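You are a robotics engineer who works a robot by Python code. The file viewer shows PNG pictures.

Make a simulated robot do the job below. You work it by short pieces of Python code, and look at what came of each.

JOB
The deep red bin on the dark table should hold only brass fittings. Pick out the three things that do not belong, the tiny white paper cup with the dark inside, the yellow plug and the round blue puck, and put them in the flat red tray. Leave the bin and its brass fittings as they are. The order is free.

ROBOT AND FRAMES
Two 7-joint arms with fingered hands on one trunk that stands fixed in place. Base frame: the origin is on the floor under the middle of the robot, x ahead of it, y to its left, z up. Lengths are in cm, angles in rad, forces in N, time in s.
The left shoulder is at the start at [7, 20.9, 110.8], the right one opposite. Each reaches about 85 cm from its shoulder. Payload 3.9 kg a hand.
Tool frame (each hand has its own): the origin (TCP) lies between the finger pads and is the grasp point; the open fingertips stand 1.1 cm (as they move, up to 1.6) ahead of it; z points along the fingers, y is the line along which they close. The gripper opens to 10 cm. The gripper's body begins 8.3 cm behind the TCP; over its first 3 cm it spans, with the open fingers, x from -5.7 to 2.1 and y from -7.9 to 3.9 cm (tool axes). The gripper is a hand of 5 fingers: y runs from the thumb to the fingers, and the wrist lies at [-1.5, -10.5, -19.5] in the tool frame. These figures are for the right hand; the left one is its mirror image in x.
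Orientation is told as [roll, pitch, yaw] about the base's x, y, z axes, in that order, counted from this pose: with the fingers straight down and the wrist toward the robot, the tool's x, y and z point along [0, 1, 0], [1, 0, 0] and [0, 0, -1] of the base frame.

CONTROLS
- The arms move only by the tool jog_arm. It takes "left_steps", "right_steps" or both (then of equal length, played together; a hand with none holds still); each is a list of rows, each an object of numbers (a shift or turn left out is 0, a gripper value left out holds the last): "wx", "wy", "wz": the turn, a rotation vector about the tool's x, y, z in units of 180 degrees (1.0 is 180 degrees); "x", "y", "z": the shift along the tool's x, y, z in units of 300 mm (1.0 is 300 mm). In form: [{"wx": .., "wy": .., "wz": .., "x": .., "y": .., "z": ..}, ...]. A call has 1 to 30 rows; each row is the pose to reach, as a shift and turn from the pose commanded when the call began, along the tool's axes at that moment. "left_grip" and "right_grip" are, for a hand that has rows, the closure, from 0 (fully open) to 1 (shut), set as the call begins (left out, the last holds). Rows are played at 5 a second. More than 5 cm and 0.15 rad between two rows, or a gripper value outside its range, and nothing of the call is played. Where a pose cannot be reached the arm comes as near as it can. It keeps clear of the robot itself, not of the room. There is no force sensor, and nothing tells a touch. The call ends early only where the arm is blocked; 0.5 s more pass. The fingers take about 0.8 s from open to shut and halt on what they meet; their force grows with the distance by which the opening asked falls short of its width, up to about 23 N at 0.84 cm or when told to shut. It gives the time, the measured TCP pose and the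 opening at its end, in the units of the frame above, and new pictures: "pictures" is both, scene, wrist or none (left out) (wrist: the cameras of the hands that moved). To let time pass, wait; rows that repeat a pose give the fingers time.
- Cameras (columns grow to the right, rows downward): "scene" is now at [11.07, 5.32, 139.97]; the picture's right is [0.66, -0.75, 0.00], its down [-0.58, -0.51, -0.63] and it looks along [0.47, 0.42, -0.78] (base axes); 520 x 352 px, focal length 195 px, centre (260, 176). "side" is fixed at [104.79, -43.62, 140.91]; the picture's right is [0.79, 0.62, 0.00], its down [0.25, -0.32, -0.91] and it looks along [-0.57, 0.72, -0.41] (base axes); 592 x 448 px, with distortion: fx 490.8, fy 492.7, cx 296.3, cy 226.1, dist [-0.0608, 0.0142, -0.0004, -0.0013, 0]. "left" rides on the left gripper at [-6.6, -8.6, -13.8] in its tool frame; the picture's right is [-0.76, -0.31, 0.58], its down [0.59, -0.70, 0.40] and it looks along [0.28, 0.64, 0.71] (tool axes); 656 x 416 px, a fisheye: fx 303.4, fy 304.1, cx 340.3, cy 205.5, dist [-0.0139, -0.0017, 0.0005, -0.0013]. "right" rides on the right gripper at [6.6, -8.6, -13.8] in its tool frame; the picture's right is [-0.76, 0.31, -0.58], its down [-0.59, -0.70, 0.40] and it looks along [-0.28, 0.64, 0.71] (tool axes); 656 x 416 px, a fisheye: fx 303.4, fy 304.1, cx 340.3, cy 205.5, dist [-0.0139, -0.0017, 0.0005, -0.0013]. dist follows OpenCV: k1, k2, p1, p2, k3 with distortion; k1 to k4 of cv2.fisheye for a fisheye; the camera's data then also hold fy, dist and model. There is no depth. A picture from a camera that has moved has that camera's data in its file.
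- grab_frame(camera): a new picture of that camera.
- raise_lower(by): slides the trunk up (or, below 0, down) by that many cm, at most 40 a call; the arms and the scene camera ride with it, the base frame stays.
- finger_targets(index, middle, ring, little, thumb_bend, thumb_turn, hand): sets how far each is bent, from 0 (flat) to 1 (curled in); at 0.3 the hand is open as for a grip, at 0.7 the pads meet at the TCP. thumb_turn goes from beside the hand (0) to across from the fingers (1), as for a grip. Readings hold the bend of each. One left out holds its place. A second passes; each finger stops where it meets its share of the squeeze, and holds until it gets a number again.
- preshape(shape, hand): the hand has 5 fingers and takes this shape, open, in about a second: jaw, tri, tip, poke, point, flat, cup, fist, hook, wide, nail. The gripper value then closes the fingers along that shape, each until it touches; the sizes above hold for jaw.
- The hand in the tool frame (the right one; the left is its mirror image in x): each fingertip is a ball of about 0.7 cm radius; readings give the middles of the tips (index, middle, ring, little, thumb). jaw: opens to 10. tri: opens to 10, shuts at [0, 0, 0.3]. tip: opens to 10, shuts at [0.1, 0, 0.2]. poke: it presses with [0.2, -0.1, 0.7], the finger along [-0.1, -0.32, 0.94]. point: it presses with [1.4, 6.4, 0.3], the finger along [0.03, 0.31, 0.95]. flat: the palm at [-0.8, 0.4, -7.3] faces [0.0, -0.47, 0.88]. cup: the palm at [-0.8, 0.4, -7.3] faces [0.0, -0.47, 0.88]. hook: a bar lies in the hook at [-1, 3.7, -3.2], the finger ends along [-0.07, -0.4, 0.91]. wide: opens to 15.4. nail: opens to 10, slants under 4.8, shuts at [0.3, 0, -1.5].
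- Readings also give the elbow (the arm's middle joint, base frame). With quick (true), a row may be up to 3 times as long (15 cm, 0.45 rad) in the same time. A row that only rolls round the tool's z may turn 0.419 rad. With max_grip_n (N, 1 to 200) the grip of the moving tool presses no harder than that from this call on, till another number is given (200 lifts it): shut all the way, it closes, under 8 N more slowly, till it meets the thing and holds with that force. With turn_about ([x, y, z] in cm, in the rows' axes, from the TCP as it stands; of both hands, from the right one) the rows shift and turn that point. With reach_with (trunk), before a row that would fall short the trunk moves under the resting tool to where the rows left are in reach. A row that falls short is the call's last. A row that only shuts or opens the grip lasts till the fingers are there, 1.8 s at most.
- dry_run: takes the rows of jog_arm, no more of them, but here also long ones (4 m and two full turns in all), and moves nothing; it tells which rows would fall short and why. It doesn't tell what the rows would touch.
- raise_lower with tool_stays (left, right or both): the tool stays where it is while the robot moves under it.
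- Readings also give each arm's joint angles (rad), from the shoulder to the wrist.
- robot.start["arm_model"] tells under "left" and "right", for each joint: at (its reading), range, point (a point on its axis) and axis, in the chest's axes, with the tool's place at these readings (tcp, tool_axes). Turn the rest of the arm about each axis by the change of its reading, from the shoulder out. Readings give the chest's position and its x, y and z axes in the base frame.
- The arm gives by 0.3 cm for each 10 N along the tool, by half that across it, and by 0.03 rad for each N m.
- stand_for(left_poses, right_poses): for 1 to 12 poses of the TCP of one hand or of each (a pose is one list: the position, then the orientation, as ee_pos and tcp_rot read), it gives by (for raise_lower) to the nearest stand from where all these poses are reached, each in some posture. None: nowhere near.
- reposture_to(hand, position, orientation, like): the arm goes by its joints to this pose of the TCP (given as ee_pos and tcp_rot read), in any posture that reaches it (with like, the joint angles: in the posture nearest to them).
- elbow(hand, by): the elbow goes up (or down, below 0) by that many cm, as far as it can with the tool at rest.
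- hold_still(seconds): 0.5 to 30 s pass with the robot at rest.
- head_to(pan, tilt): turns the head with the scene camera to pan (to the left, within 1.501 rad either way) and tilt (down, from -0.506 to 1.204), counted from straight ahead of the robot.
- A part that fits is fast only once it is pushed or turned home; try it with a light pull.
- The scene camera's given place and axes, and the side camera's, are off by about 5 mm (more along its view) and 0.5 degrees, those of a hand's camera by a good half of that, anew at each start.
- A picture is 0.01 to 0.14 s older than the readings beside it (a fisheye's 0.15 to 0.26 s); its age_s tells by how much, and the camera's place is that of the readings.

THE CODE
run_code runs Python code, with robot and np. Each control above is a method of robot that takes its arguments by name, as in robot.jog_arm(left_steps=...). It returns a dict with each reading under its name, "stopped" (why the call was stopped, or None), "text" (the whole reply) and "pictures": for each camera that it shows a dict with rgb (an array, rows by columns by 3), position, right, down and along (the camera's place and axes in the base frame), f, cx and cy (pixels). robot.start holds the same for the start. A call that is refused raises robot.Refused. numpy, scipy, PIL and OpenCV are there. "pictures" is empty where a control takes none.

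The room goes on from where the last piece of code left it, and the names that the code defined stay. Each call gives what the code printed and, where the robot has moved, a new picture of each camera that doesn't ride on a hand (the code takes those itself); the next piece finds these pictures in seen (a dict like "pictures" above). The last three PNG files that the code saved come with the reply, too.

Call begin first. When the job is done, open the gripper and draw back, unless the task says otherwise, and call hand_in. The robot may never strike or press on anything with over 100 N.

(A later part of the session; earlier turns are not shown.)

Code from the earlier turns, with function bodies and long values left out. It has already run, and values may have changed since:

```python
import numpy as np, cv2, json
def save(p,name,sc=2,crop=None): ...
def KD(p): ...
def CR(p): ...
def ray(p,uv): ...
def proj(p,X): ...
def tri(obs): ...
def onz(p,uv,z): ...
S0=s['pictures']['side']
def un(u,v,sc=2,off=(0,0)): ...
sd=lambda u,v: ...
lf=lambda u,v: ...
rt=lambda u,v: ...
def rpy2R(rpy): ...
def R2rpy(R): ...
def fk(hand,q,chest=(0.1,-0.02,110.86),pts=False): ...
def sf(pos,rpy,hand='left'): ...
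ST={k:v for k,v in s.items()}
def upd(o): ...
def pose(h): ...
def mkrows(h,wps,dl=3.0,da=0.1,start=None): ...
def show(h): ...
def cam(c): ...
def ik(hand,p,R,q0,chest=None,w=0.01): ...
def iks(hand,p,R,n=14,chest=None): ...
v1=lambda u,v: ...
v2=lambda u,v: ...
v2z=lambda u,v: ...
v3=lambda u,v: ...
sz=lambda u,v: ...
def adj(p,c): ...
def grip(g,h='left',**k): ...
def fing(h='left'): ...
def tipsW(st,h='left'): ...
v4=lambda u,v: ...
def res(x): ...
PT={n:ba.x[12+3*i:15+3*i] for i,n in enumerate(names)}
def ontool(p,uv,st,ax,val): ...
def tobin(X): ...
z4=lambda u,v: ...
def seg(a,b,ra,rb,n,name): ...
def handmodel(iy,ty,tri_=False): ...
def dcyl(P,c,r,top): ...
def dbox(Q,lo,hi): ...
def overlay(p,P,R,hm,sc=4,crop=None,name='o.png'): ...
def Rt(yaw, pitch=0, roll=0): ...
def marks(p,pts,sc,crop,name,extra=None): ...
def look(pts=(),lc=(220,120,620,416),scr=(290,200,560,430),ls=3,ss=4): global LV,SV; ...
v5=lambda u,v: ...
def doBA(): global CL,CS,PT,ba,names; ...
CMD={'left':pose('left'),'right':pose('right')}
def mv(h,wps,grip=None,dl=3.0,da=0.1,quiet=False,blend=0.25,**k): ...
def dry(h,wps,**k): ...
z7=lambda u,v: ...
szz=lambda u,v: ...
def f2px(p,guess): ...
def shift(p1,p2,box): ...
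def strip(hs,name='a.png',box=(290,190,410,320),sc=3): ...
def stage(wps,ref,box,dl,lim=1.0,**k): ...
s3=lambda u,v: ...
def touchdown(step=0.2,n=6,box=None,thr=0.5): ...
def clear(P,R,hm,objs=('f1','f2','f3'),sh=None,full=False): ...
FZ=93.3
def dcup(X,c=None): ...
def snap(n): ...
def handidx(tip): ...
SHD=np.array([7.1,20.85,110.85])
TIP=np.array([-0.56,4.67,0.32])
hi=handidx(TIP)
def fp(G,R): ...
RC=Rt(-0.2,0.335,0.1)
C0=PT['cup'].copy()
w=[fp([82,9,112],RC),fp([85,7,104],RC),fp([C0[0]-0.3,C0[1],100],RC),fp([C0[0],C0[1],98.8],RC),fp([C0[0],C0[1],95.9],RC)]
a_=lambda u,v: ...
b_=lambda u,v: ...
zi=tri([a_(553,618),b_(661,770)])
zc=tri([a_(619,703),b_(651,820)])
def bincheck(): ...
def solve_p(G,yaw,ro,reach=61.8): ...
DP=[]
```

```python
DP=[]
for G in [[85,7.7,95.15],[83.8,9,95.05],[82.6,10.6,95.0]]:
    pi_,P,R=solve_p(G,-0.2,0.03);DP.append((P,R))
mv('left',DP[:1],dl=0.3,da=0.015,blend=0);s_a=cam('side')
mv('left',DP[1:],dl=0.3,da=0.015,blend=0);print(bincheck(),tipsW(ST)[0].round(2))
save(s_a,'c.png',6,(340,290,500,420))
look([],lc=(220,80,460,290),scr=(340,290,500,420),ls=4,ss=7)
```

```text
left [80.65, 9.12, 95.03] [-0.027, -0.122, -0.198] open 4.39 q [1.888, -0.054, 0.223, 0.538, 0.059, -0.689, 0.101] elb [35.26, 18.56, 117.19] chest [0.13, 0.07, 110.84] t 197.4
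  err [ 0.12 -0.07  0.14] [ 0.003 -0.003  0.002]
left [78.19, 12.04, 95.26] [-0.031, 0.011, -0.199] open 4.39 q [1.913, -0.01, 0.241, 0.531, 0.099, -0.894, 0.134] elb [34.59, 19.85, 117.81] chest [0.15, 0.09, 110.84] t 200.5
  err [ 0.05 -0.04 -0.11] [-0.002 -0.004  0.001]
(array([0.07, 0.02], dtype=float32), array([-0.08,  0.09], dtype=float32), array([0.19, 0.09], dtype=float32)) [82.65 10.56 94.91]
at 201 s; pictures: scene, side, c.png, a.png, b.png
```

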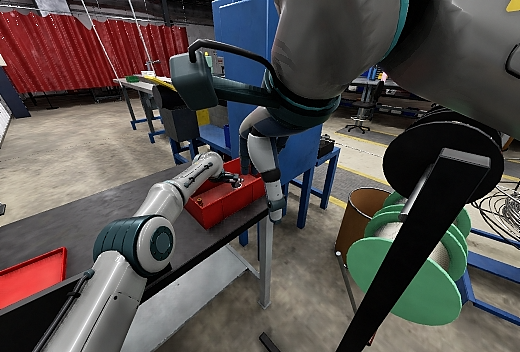

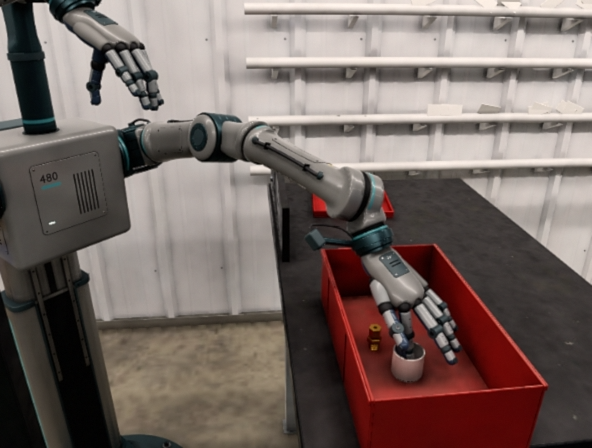

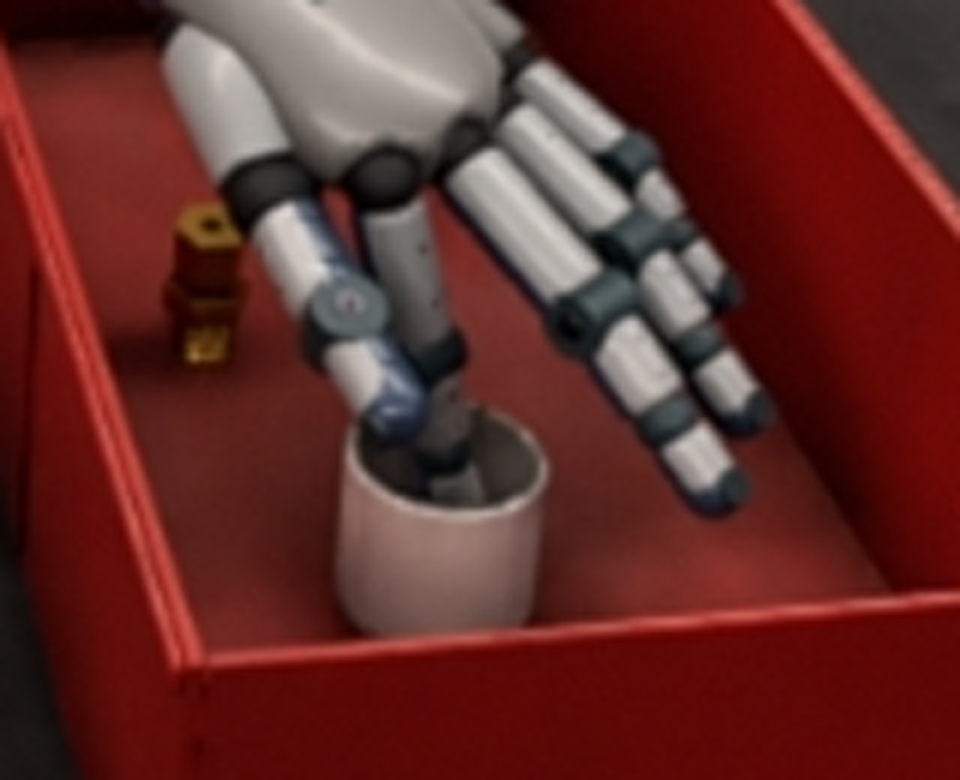

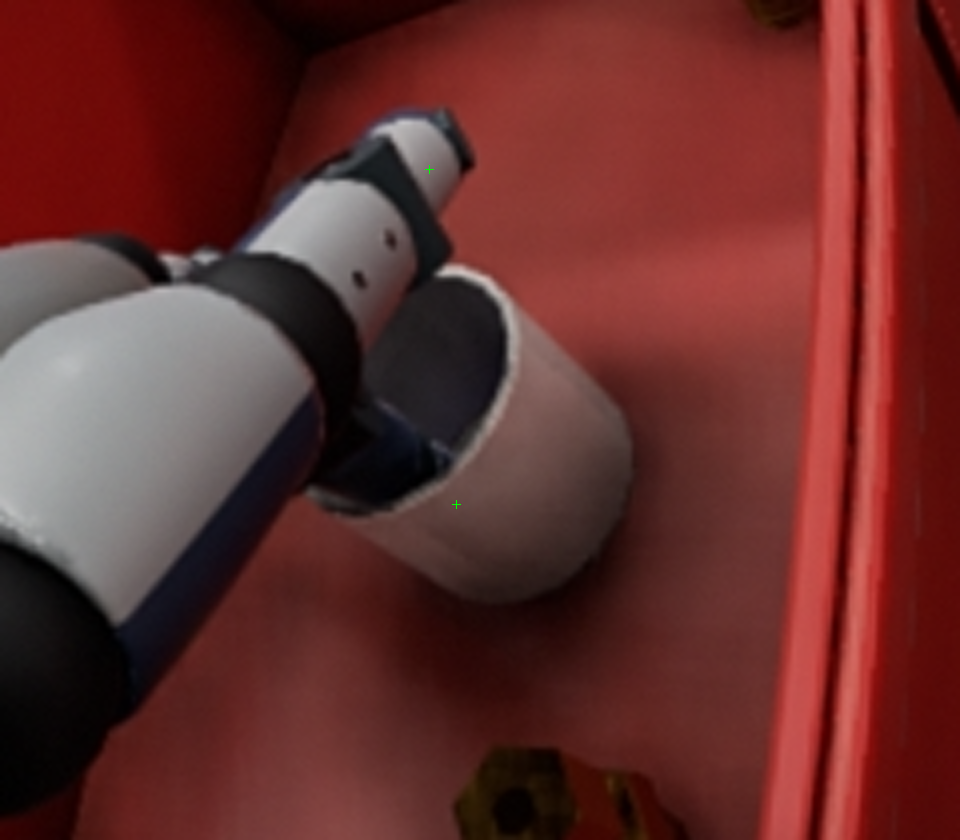

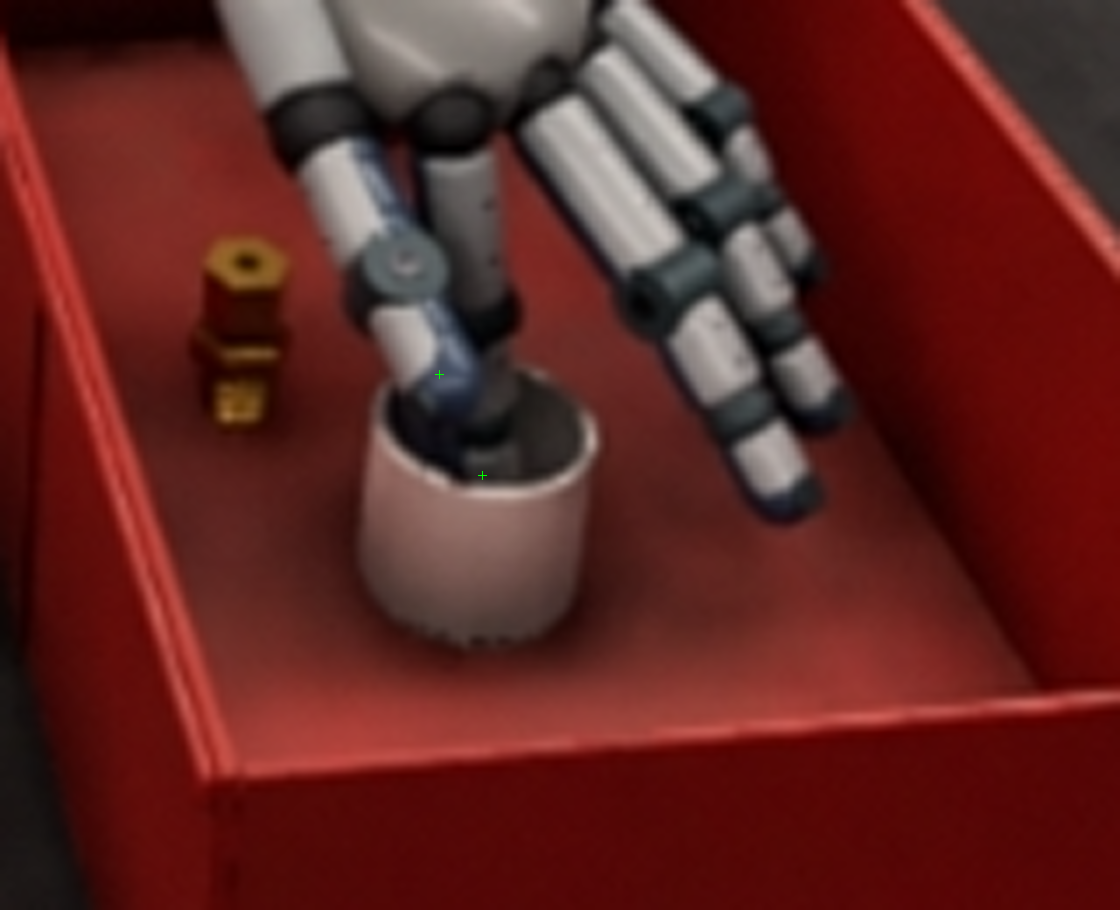

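```python
DP=[]
for G in [[83.2,10.2,95.1],[83.4,10.1,96.8],[83.4,10.1,99],[82,11,104],[79,13,109]]:
    pi_,P,R=solve_p(G,-0.2,0.03);pi_=max(pi_,0.1) if G[2]>100 else pi_;P,R=fp(G,Rt(-0.2,pi_,0.03));DP.append((P,R));print(round(pi_,2),end=' ')
mv('left',DP[:3],dl=0.4,da=0.02,quiet=True);mv('left',DP[3:],dl=1.5)
look([],lc=(280,100,580,400),scr=(340,290,500,420),ls=4,ss=7)
```

```text
0.02 0.04 0.05 0.1 0.1 left [74.54, 14.4, 108.77] [-0.025, -0.099, -0.199] open 4.39 q [2.356, 0.115, 0.271, 0.969, 0.012, -0.792, 0.129] elb [29.24, 23.31, 129.26] chest [0.11, 0.09, 110.81] t 205.8
  err [ 0.01 -0.09 -0.07] [ 0.005 -0.     0.001]
at 206 s; pictures: scene, side, a.png, b.png
```

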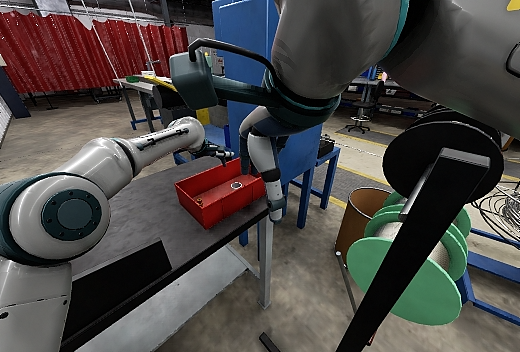

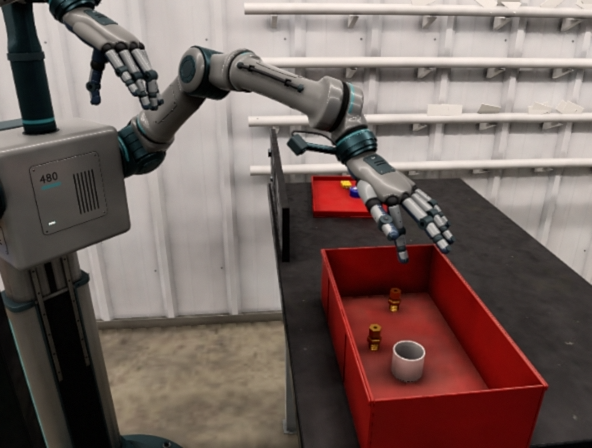

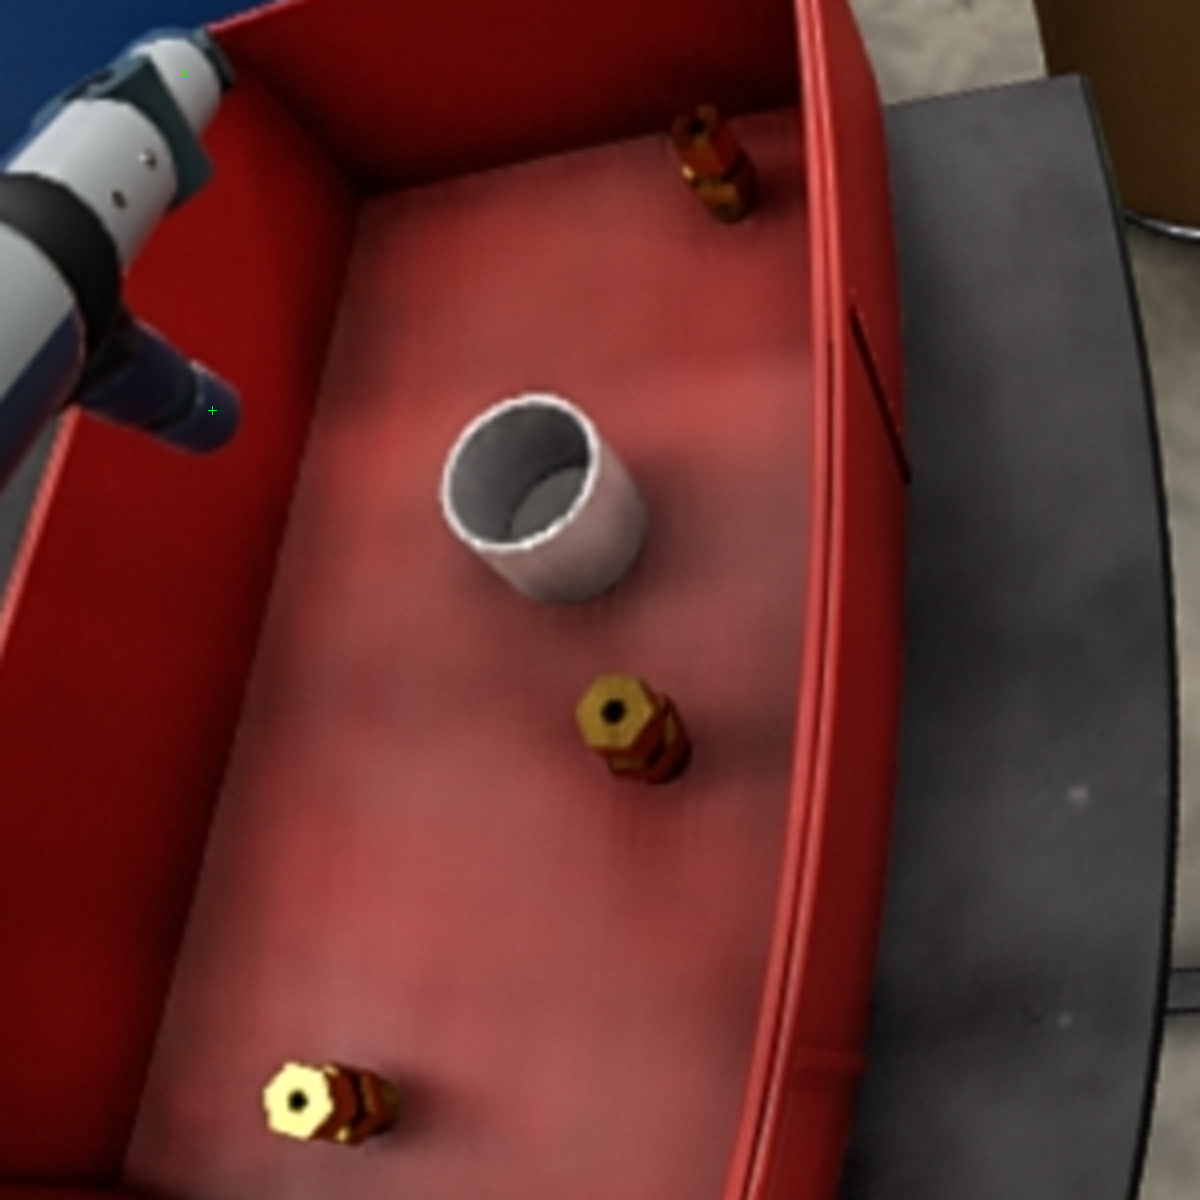

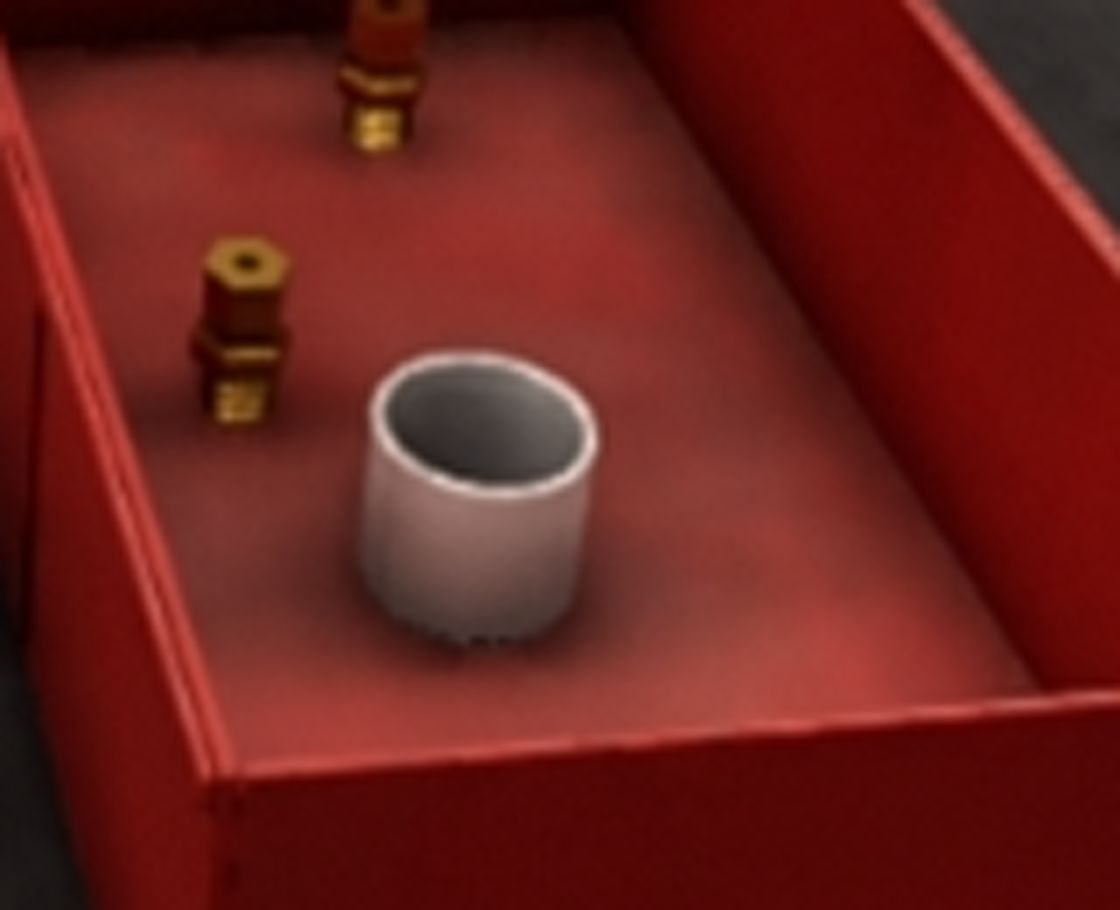

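```python
a_=lambda u,v:(LV,un(u,v,4,(280,100)));b_=lambda u,v:(SV,un(u,v,7,(340,290)))
zc=tri([a_(521,472),b_(484,424)]);zf=tri([a_(614,711),b_(247,263)]);print(zc,zf,onz(*a_(697,127),96.75),onz(*a_(297,1101),96.75))
PT['cup']=np.array([zc[0][0]-0.2,zc[0][1]-0.1,97.3]);print(PT['cup'])
hm=handmodel(3.7,-3.7,True);TI=[i for i,n in enumerate(hm[2]) if n.endswith('tip')];oth=[i for i,n in enumerate(hm[2]) if n in('ring','little')]
res_=[]
for yaw in np.arange(0,0.8,0.05):
    for pi_ in [0,0.05,0.1,0.15,0.2]:
        for ro in np.arange(0,0.56,0.05):
            R=Rt(yaw,pi_,ro);P=np.array([PT['cup'][0],PT['cup'][1],FZ+2.2])-R@np.array([0,0,0.33])
            if np.linalg.norm(P+R@np.array([1.5,-10.5,-19.5])-SHD)>61.7: continue
            c,d=clear(P,R,hm,('f1','f2','f3'));m=min((v[0],k,v[1]) for k,v in c.items() if k!='floor')
            dc=dcup(hm[0]@R.T+P)-hm[1]
            res_.append((m,round(float(dc[oth].min()),2),round(float(dc.min()),2),round(float(yaw),2),pi_,round(float(ro),2),d,((hm[0][TI]@R.T+P)[:,2]-FZ).round(1)))
for pm in [0.06,0.11,0.16,0.21]:
    for x in sorted([x for x in res_ if x[4]<pm],key=lambda x:-x[0][0])[:3]: print(x)
    print()
```

```text
(array([82.9 ,  9.77, 96.83]), [[0.1, 0.0], [0.0, -0.0]]) (array([76.17, 11.9 , 96.59]), [[0.5, 0.1], [0.2, -0.1]]) [87.31 -0.98 96.75] [73.39 23.39 96.75]
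[82.7   9.67 97.3 ]
((1.95, 'f2', 'ring'), 1.23, 0.58, 0.45, 0.05, 0.45, 61.5, array([2.8, 2. , 2. ]))
((1.89, 'f2', 'ring'), 1.31, 0.66, 0.45, 0, 0.55, 61.3, array([2.7, 2.2, 1.7]))
((1.87, 'f2', 'thumb'), 1.23, 0.58, 0.4, 0.05, 0.45, 61.6, array([2.8, 2. , 2. ]))

((2.03, 'f2', 'ring'), 1.2, 0.51, 0.45, 0.1, 0.35, 61.7, array([2.9, 1.9, 2.3]))
((1.95, 'f2', 'ring'), 1.23, 0.58, 0.45, 0.05, 0.45, 61.5, array([2.8, 2. , 2. ]))
((1.93, 'f2', 'thumb'), 1.21, 0.5, 0.4, 0.1, 0.4, 61.3, array([2.9, 1.9, 2.2]))

((2.03, 'f2', 'ring'), 1.2, 0.51, 0.45, 0.1, 0.35, 61.7, array([2.9, 1.9, 2.3]))
((1.95, 'f2', 'ring'), 1.23, 0.58, 0.45, 0.05, 0.45, 61.5, array([2.8, 2. , 2. ]))
((1.93, 'f2', 'thumb'), 1.21, 0.5, 0.4, 0.1, 0.4, 61.3, array([2.9, 1.9, 2.2]))

((2.03, 'f2', 'ring'), 1.2, 0.51, 0.45, 0.1, 0.35, 61.7, array([2.9, 1.9, 2.3]))
((1.95, 'f2', 'ring'), 1.23, 0.58, 0.45, 0.05, 0.45, 61.5, array([2.8, 2. , 2. ]))
((1.93, 'f2', 'thumb'), 1.21, 0.5, 0.4, 0.1, 0.4, 61.3, array([2.9, 1.9, 2.2]))
at 206 s; pictures: none, as the robot has not moved
```

```python
upd(robot.preshape(shape='tri',hand='left'));grip(0.38);upd(robot.hold_still(seconds=1));fing()
RG=Rt(0.43,0.09,0.39);PG=np.array([PT['cup'][0],PT['cup'][1],FZ+2.2])-RG@np.array([0,0,0.33])
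hm=handmodel(3.85,-3.9,True)
path=[np.array([78,12.5,109.]),np.array([81.3,10.5,103]),PG+[0,0,4],PG]
for a,b in zip(path[:-1],path[1:]):
    for t in np.linspace(0,1,4)[1:]:
        p=a+(b-a)*t;c,d=clear(p,RG,hm,('f1','f2','f3'));print(p.round(1),min((v[0],k,v[1]) for k,v in c.items() if k!='floor'),d,(dcup(hm[0]@RG.T+p)-hm[1]).min().round(2))
print(dry('left',[(p,RG) for p in path]))
mv('left',[(path[0],RG)],dl=2,da=0.07);mv('left',[(path[1],RG),(path[2],RG)],dl=0.8);fing()
look([PT['cup']],lc=(260,140,500,350),scr=(330,270,490,410),ls=5,ss=7)
```

```text
tri 6.4 [0.44, 0.45, 0.94, 0.96, 0.45, 0.99] [[-0.94, 3.89, 0.42], [0.8, 3.8, 0.37], [2.31, -1.75, -4.14], [3.3, -1.63, -4.88], [-0.03, -3.9, 0.3]]
[ 79.1  11.8 107. ] (4.51, 'near', 'thumbtip') 59.1 8.94
[ 80.2  11.2 105. ] (3.57, 'near', 'thumb') 59.8 6.86
[ 81.3  10.5 103. ] (3.02, 'near', 'thumb') 60.7 4.86
[ 81.7  10.3 101.9] (3.09, 'near', 'thumb') 61.0 3.85
[ 82.2  10.  100.9] (3.16, 'near', 'thumb') 61.3 2.83
[82.6  9.8 99.8] (3.05, 'near', 'thumb') 61.7 1.79
[82.6  9.8 98.5] (2.88, 'near', 'thumb') 61.6 1.02
[82.6  9.8 97.1] (2.48, 'f2', 'thumb') 61.5 0.94
[82.6  9.8 95.8] (2.01, 'f2', 'ring') 61.5 0.64
every row is in reach
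left [78.09, 12.53, 109.09] [-0.39, -0.09, 0.425] open 6.4 q [2.332, -0.099, 0.009, 0.935, 0.147, -0.668, 0.836] elb [30.16, 17.87, 128.68] chest [0.12, 0.09, 110.81] t 211.8
  err [0.09 0.03 0.09] [ 0.     0.    -0.005]
left [82.54, 9.8, 99.84] [-0.388, -0.09, 0.425] open 6.4 q [1.958, -0.15, -0.044, 0.552, 0.134, -0.688, 0.909] elb [34.58, 16.75, 119.16] chest [0.14, 0.08, 110.81] t 215.1
  err [-0.08  0.03  0.04] [ 0.002  0.001 -0.005]
tri 6.4 [0.44, 0.45, 0.94, 0.96, 0.45, 0.99] [[-0.94, 3.89, 0.42], [0.8, 3.8, 0.37], [2.31, -1.75, -4.14], [3.3, -1.63, -4.88], [-0.03, -3.9, 0.3]]
at 215 s; pictures: scene, side, a.png, b.png
```

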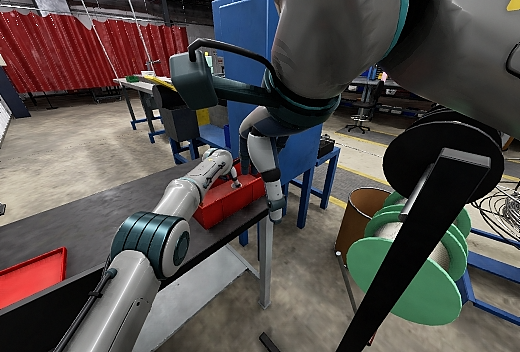

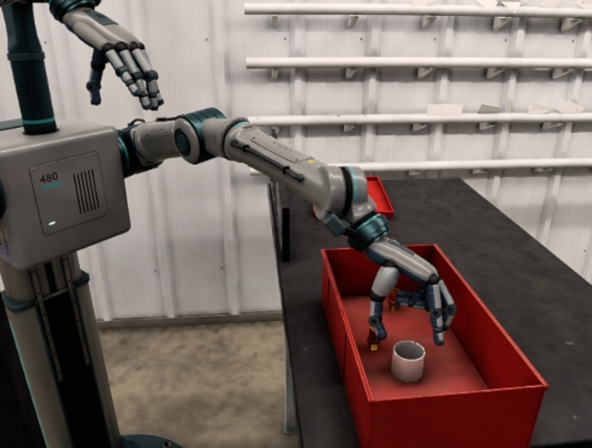

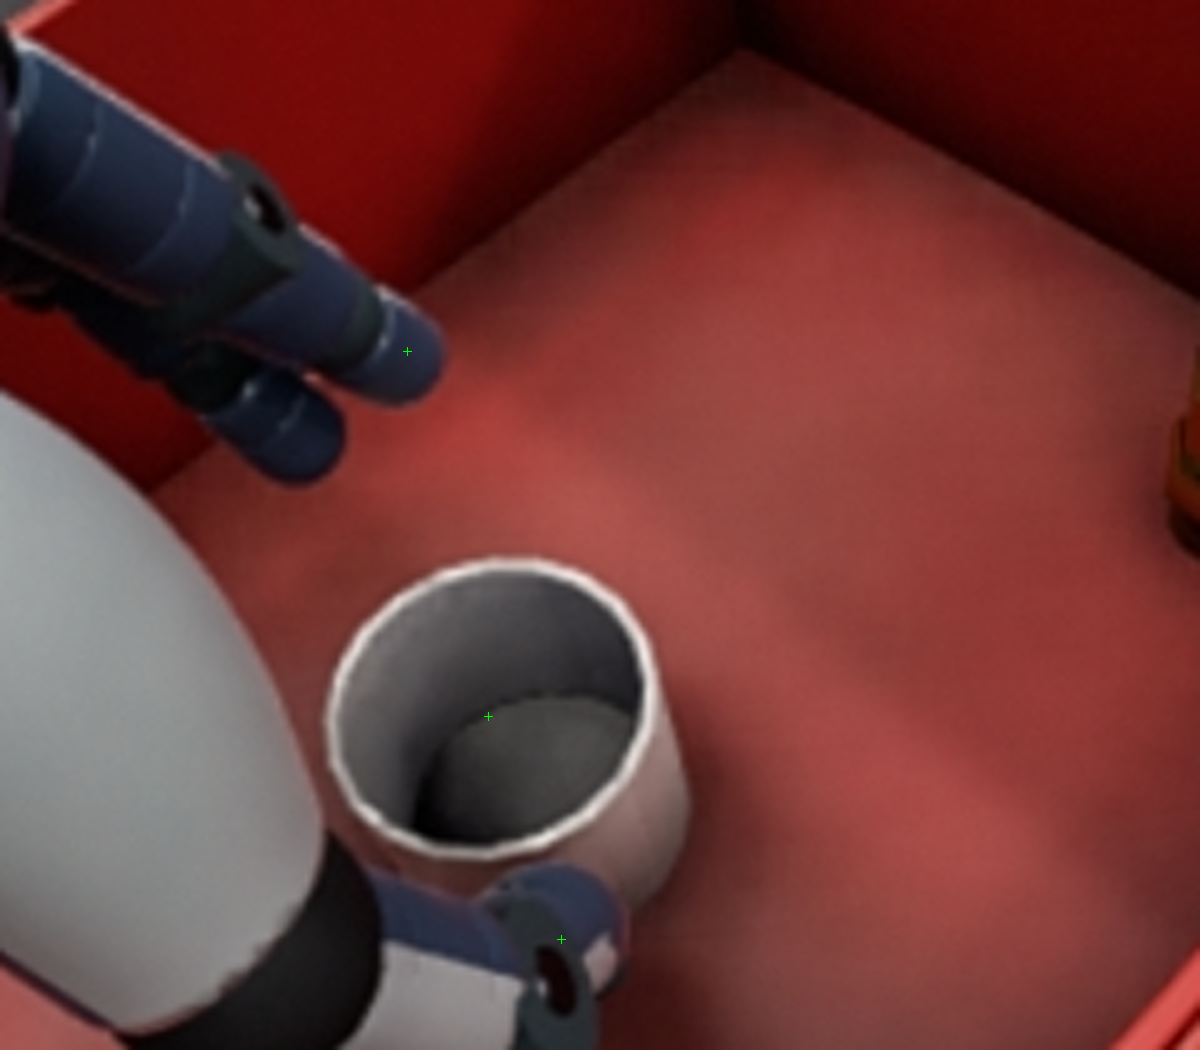

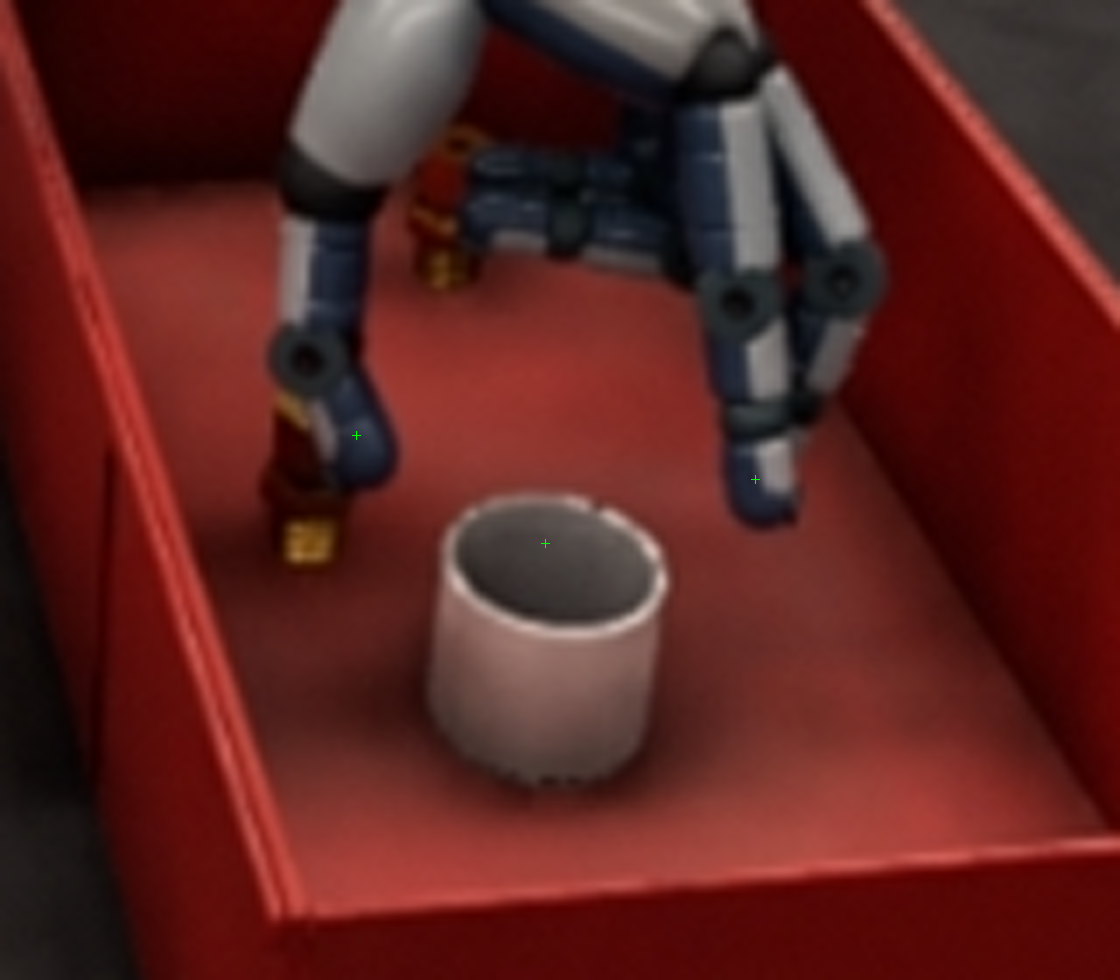

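```python
a_=lambda u,v:(LV,un(u,v,5,(260,140)));b_=lambda u,v:(SV,un(u,v,7,(330,270)))
zi=tri([a_(393,353),b_(760,492)])[0];zt=tri([a_(562,928),b_(364,452)])[0];zc=tri([a_(493,706),b_(554,564)])[0];T=tipsW(ST)
off=((zi-T[0])+(zt-T[4]))/2;cupR=zc-off;mid=((T[0]+T[1])/2+T[4])/2;print(off.round(2),cupR.round(2),mid.round(2))
d=cupR-mid;d[2]=0;d+=0.2*np.array([np.cos(.43),np.sin(.43),0]);print(d);assert np.linalg.norm(d)<0.8
p=CMD['left'][0]+d
mv('left',[(p+[0,0,-1],None),(p+[0,0,-4.1],None)],dl=0.45,blend=0);print(tipsW(ST)[[0,1,4]].round(2))
s_a=cam('side')
grip(1.0,max_grip_n=3);upd(robot.hold_still(seconds=1.0));fing()
h0=cam('left')
strip([s_a,cam('side')],'b.png',(345,290,465,400),6);strip([h0],'a.png',(260,160,460,350),4)
```

```text
[ 0.17  0.13 -0.31] [82.81  9.54 97.26] [82.61  9.64 99.54]
[ 0.38265725 -0.01420867  0.        ]
left [83.08, 9.75, 95.65] [-0.389, -0.09, 0.425] open 6.4 q [1.869, -0.154, -0.063, 0.513, 0.119, -0.628, 0.906] elb [35.35, 17.02, 116.13] chest [0.13, 0.08, 110.81] t 217.5
  err [ 0.1  -0.02 -0.06] [ 0.     0.    -0.004]
[[87.04 10.41 95.97]
 [86.33 11.88 95.35]
 [79.62  8.03 95.03]]
tri 4.34 [0.48, 0.61, 0.98, 1.0, 0.51, 1.0] [[-0.93, 3.38, 0.41], [0.78, 1.75, 0.53], [2.35, -1.86, -4.88], [3.24, -1.72, -5.59], [-0.05, -3.4, 0.31]]
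at 220 s; pictures: scene, side, b.png, a.png
```

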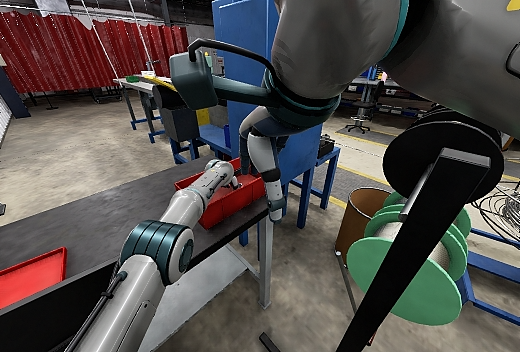

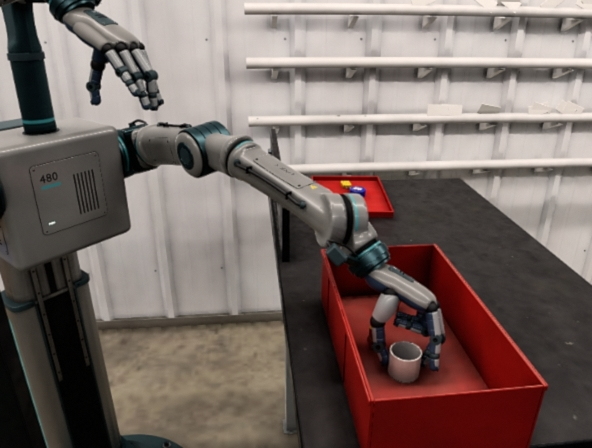

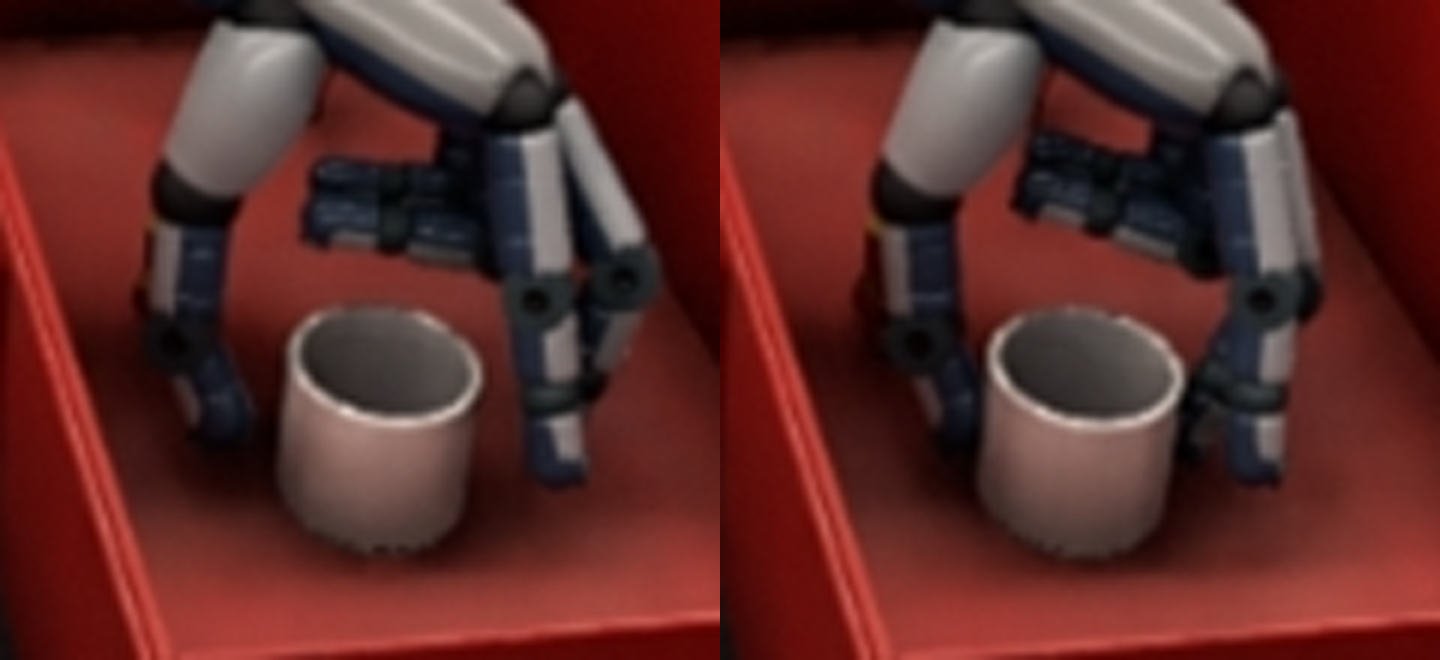

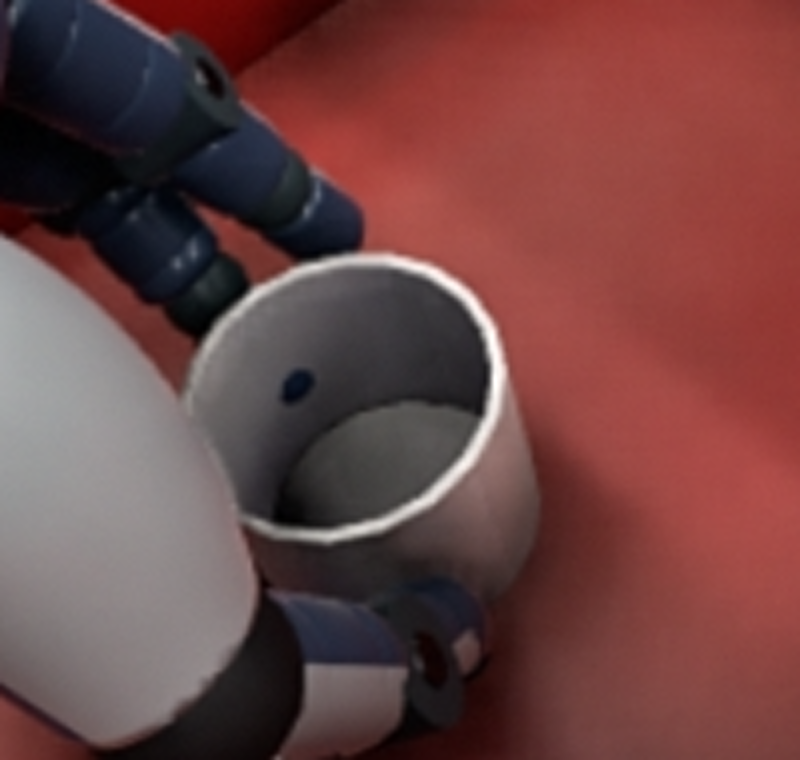

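```python
hs=[]
for i in range(3):
    upd(robot.hold_still(seconds=1.5));fing();hs.append(cam('left'))
strip(hs,'a.png',(270,170,420,350),3.2);strip([cam('side')],'b.png',(345,290,465,400),7)
```

```text
tri 4.39 [0.48, 0.61, 0.98, 1.0, 0.51, 0.99] [[-0.93, 3.38, 0.41], [0.94, 1.73, 0.54], [2.36, -1.75, -4.9], [3.24, -1.72, -5.59], [-0.05, -3.4, 0.31]]
tri 4.33 [0.48, 0.62, 0.98, 1.0, 0.5, 1.0] [[-0.93, 3.38, 0.41], [0.91, 1.74, 0.42], [2.36, -1.75, -4.9], [3.24, -1.72, -5.59], [0.1, -3.48, 0.27]]
tri 4.33 [0.48, 0.62, 0.98, 1.0, 0.5, 1.0] [[-0.93, 3.38, 0.41], [0.91, 1.74, 0.42], [2.36, -1.75, -4.9], [3.24, -1.72, -5.59], [0.1, -3.48, 0.27]]
at 225 s; pictures: scene, side, a.png, b.png
```

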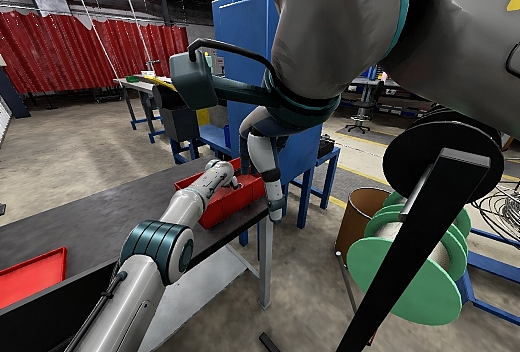

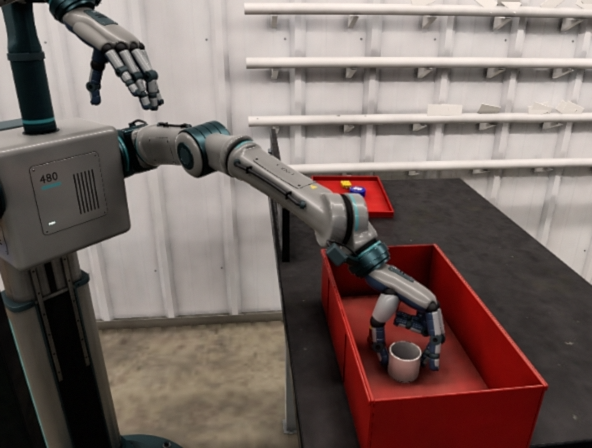

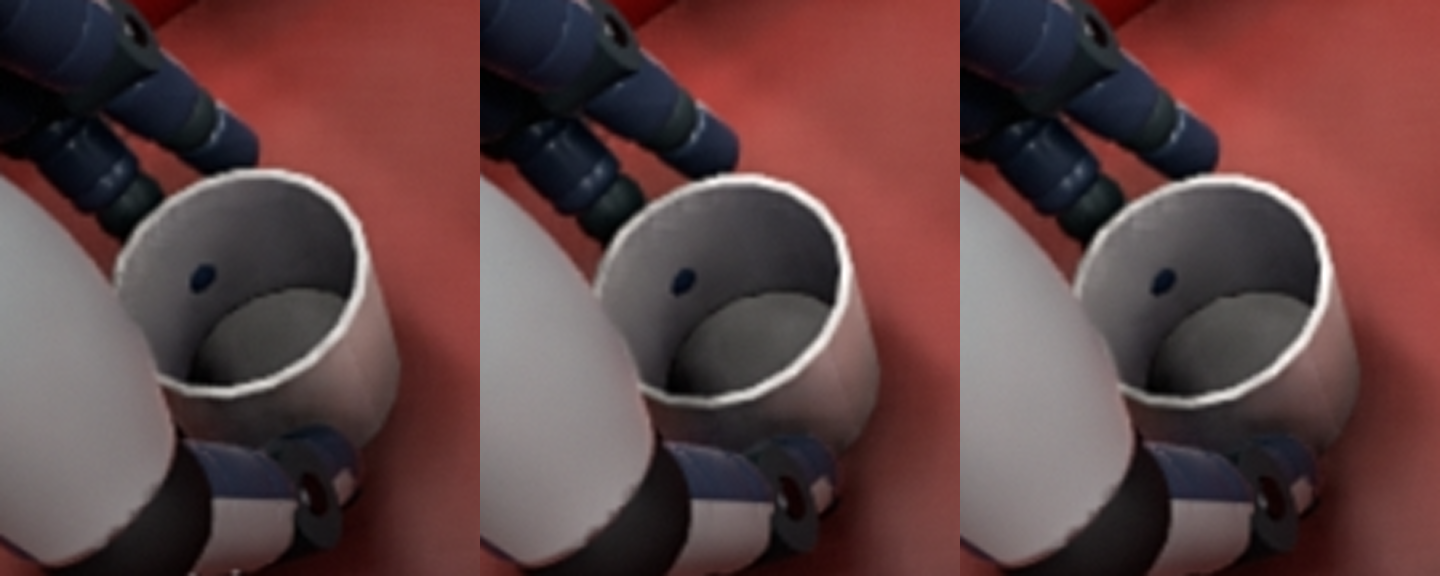

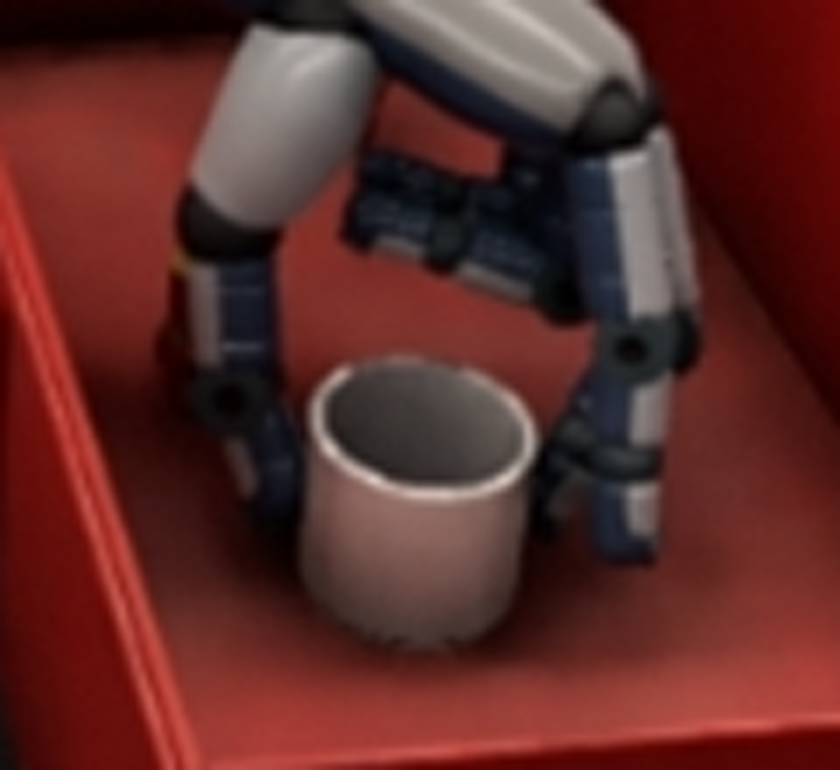

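```python
grip(0.38,max_grip_n=5);upd(robot.hold_still(seconds=1.5));fing()
mv('left',[(CMD['left'][0]-0.55*np.array([np.cos(.43),np.sin(.43),0]),None)],dl=0.3,blend=0)
look([],lc=(260,140,500,350),scr=(330,270,490,410),ls=5,ss=7)
```

```text
tri 6.24 [0.46, 0.45, 0.94, 0.96, 0.45, 0.99] [[-0.89, 3.77, 0.49], [0.9, 3.86, 0.36], [2.46, -1.69, -4.12], [3.46, -1.61, -4.91], [0.05, -3.91, 0.29]]
left [82.51, 9.5, 95.76] [-0.389, -0.09, 0.426] open 6.24 q [1.918, -0.166, -0.065, 0.599, 0.113, -0.585, 0.901] elb [34.85, 15.94, 117.46] chest [0.12, 0.07, 110.81] t 228.5
  err [ 0.03 -0.04  0.05] [ 0.     0.    -0.003]
at 228 s; pictures: scene, side, a.png, b.png
```

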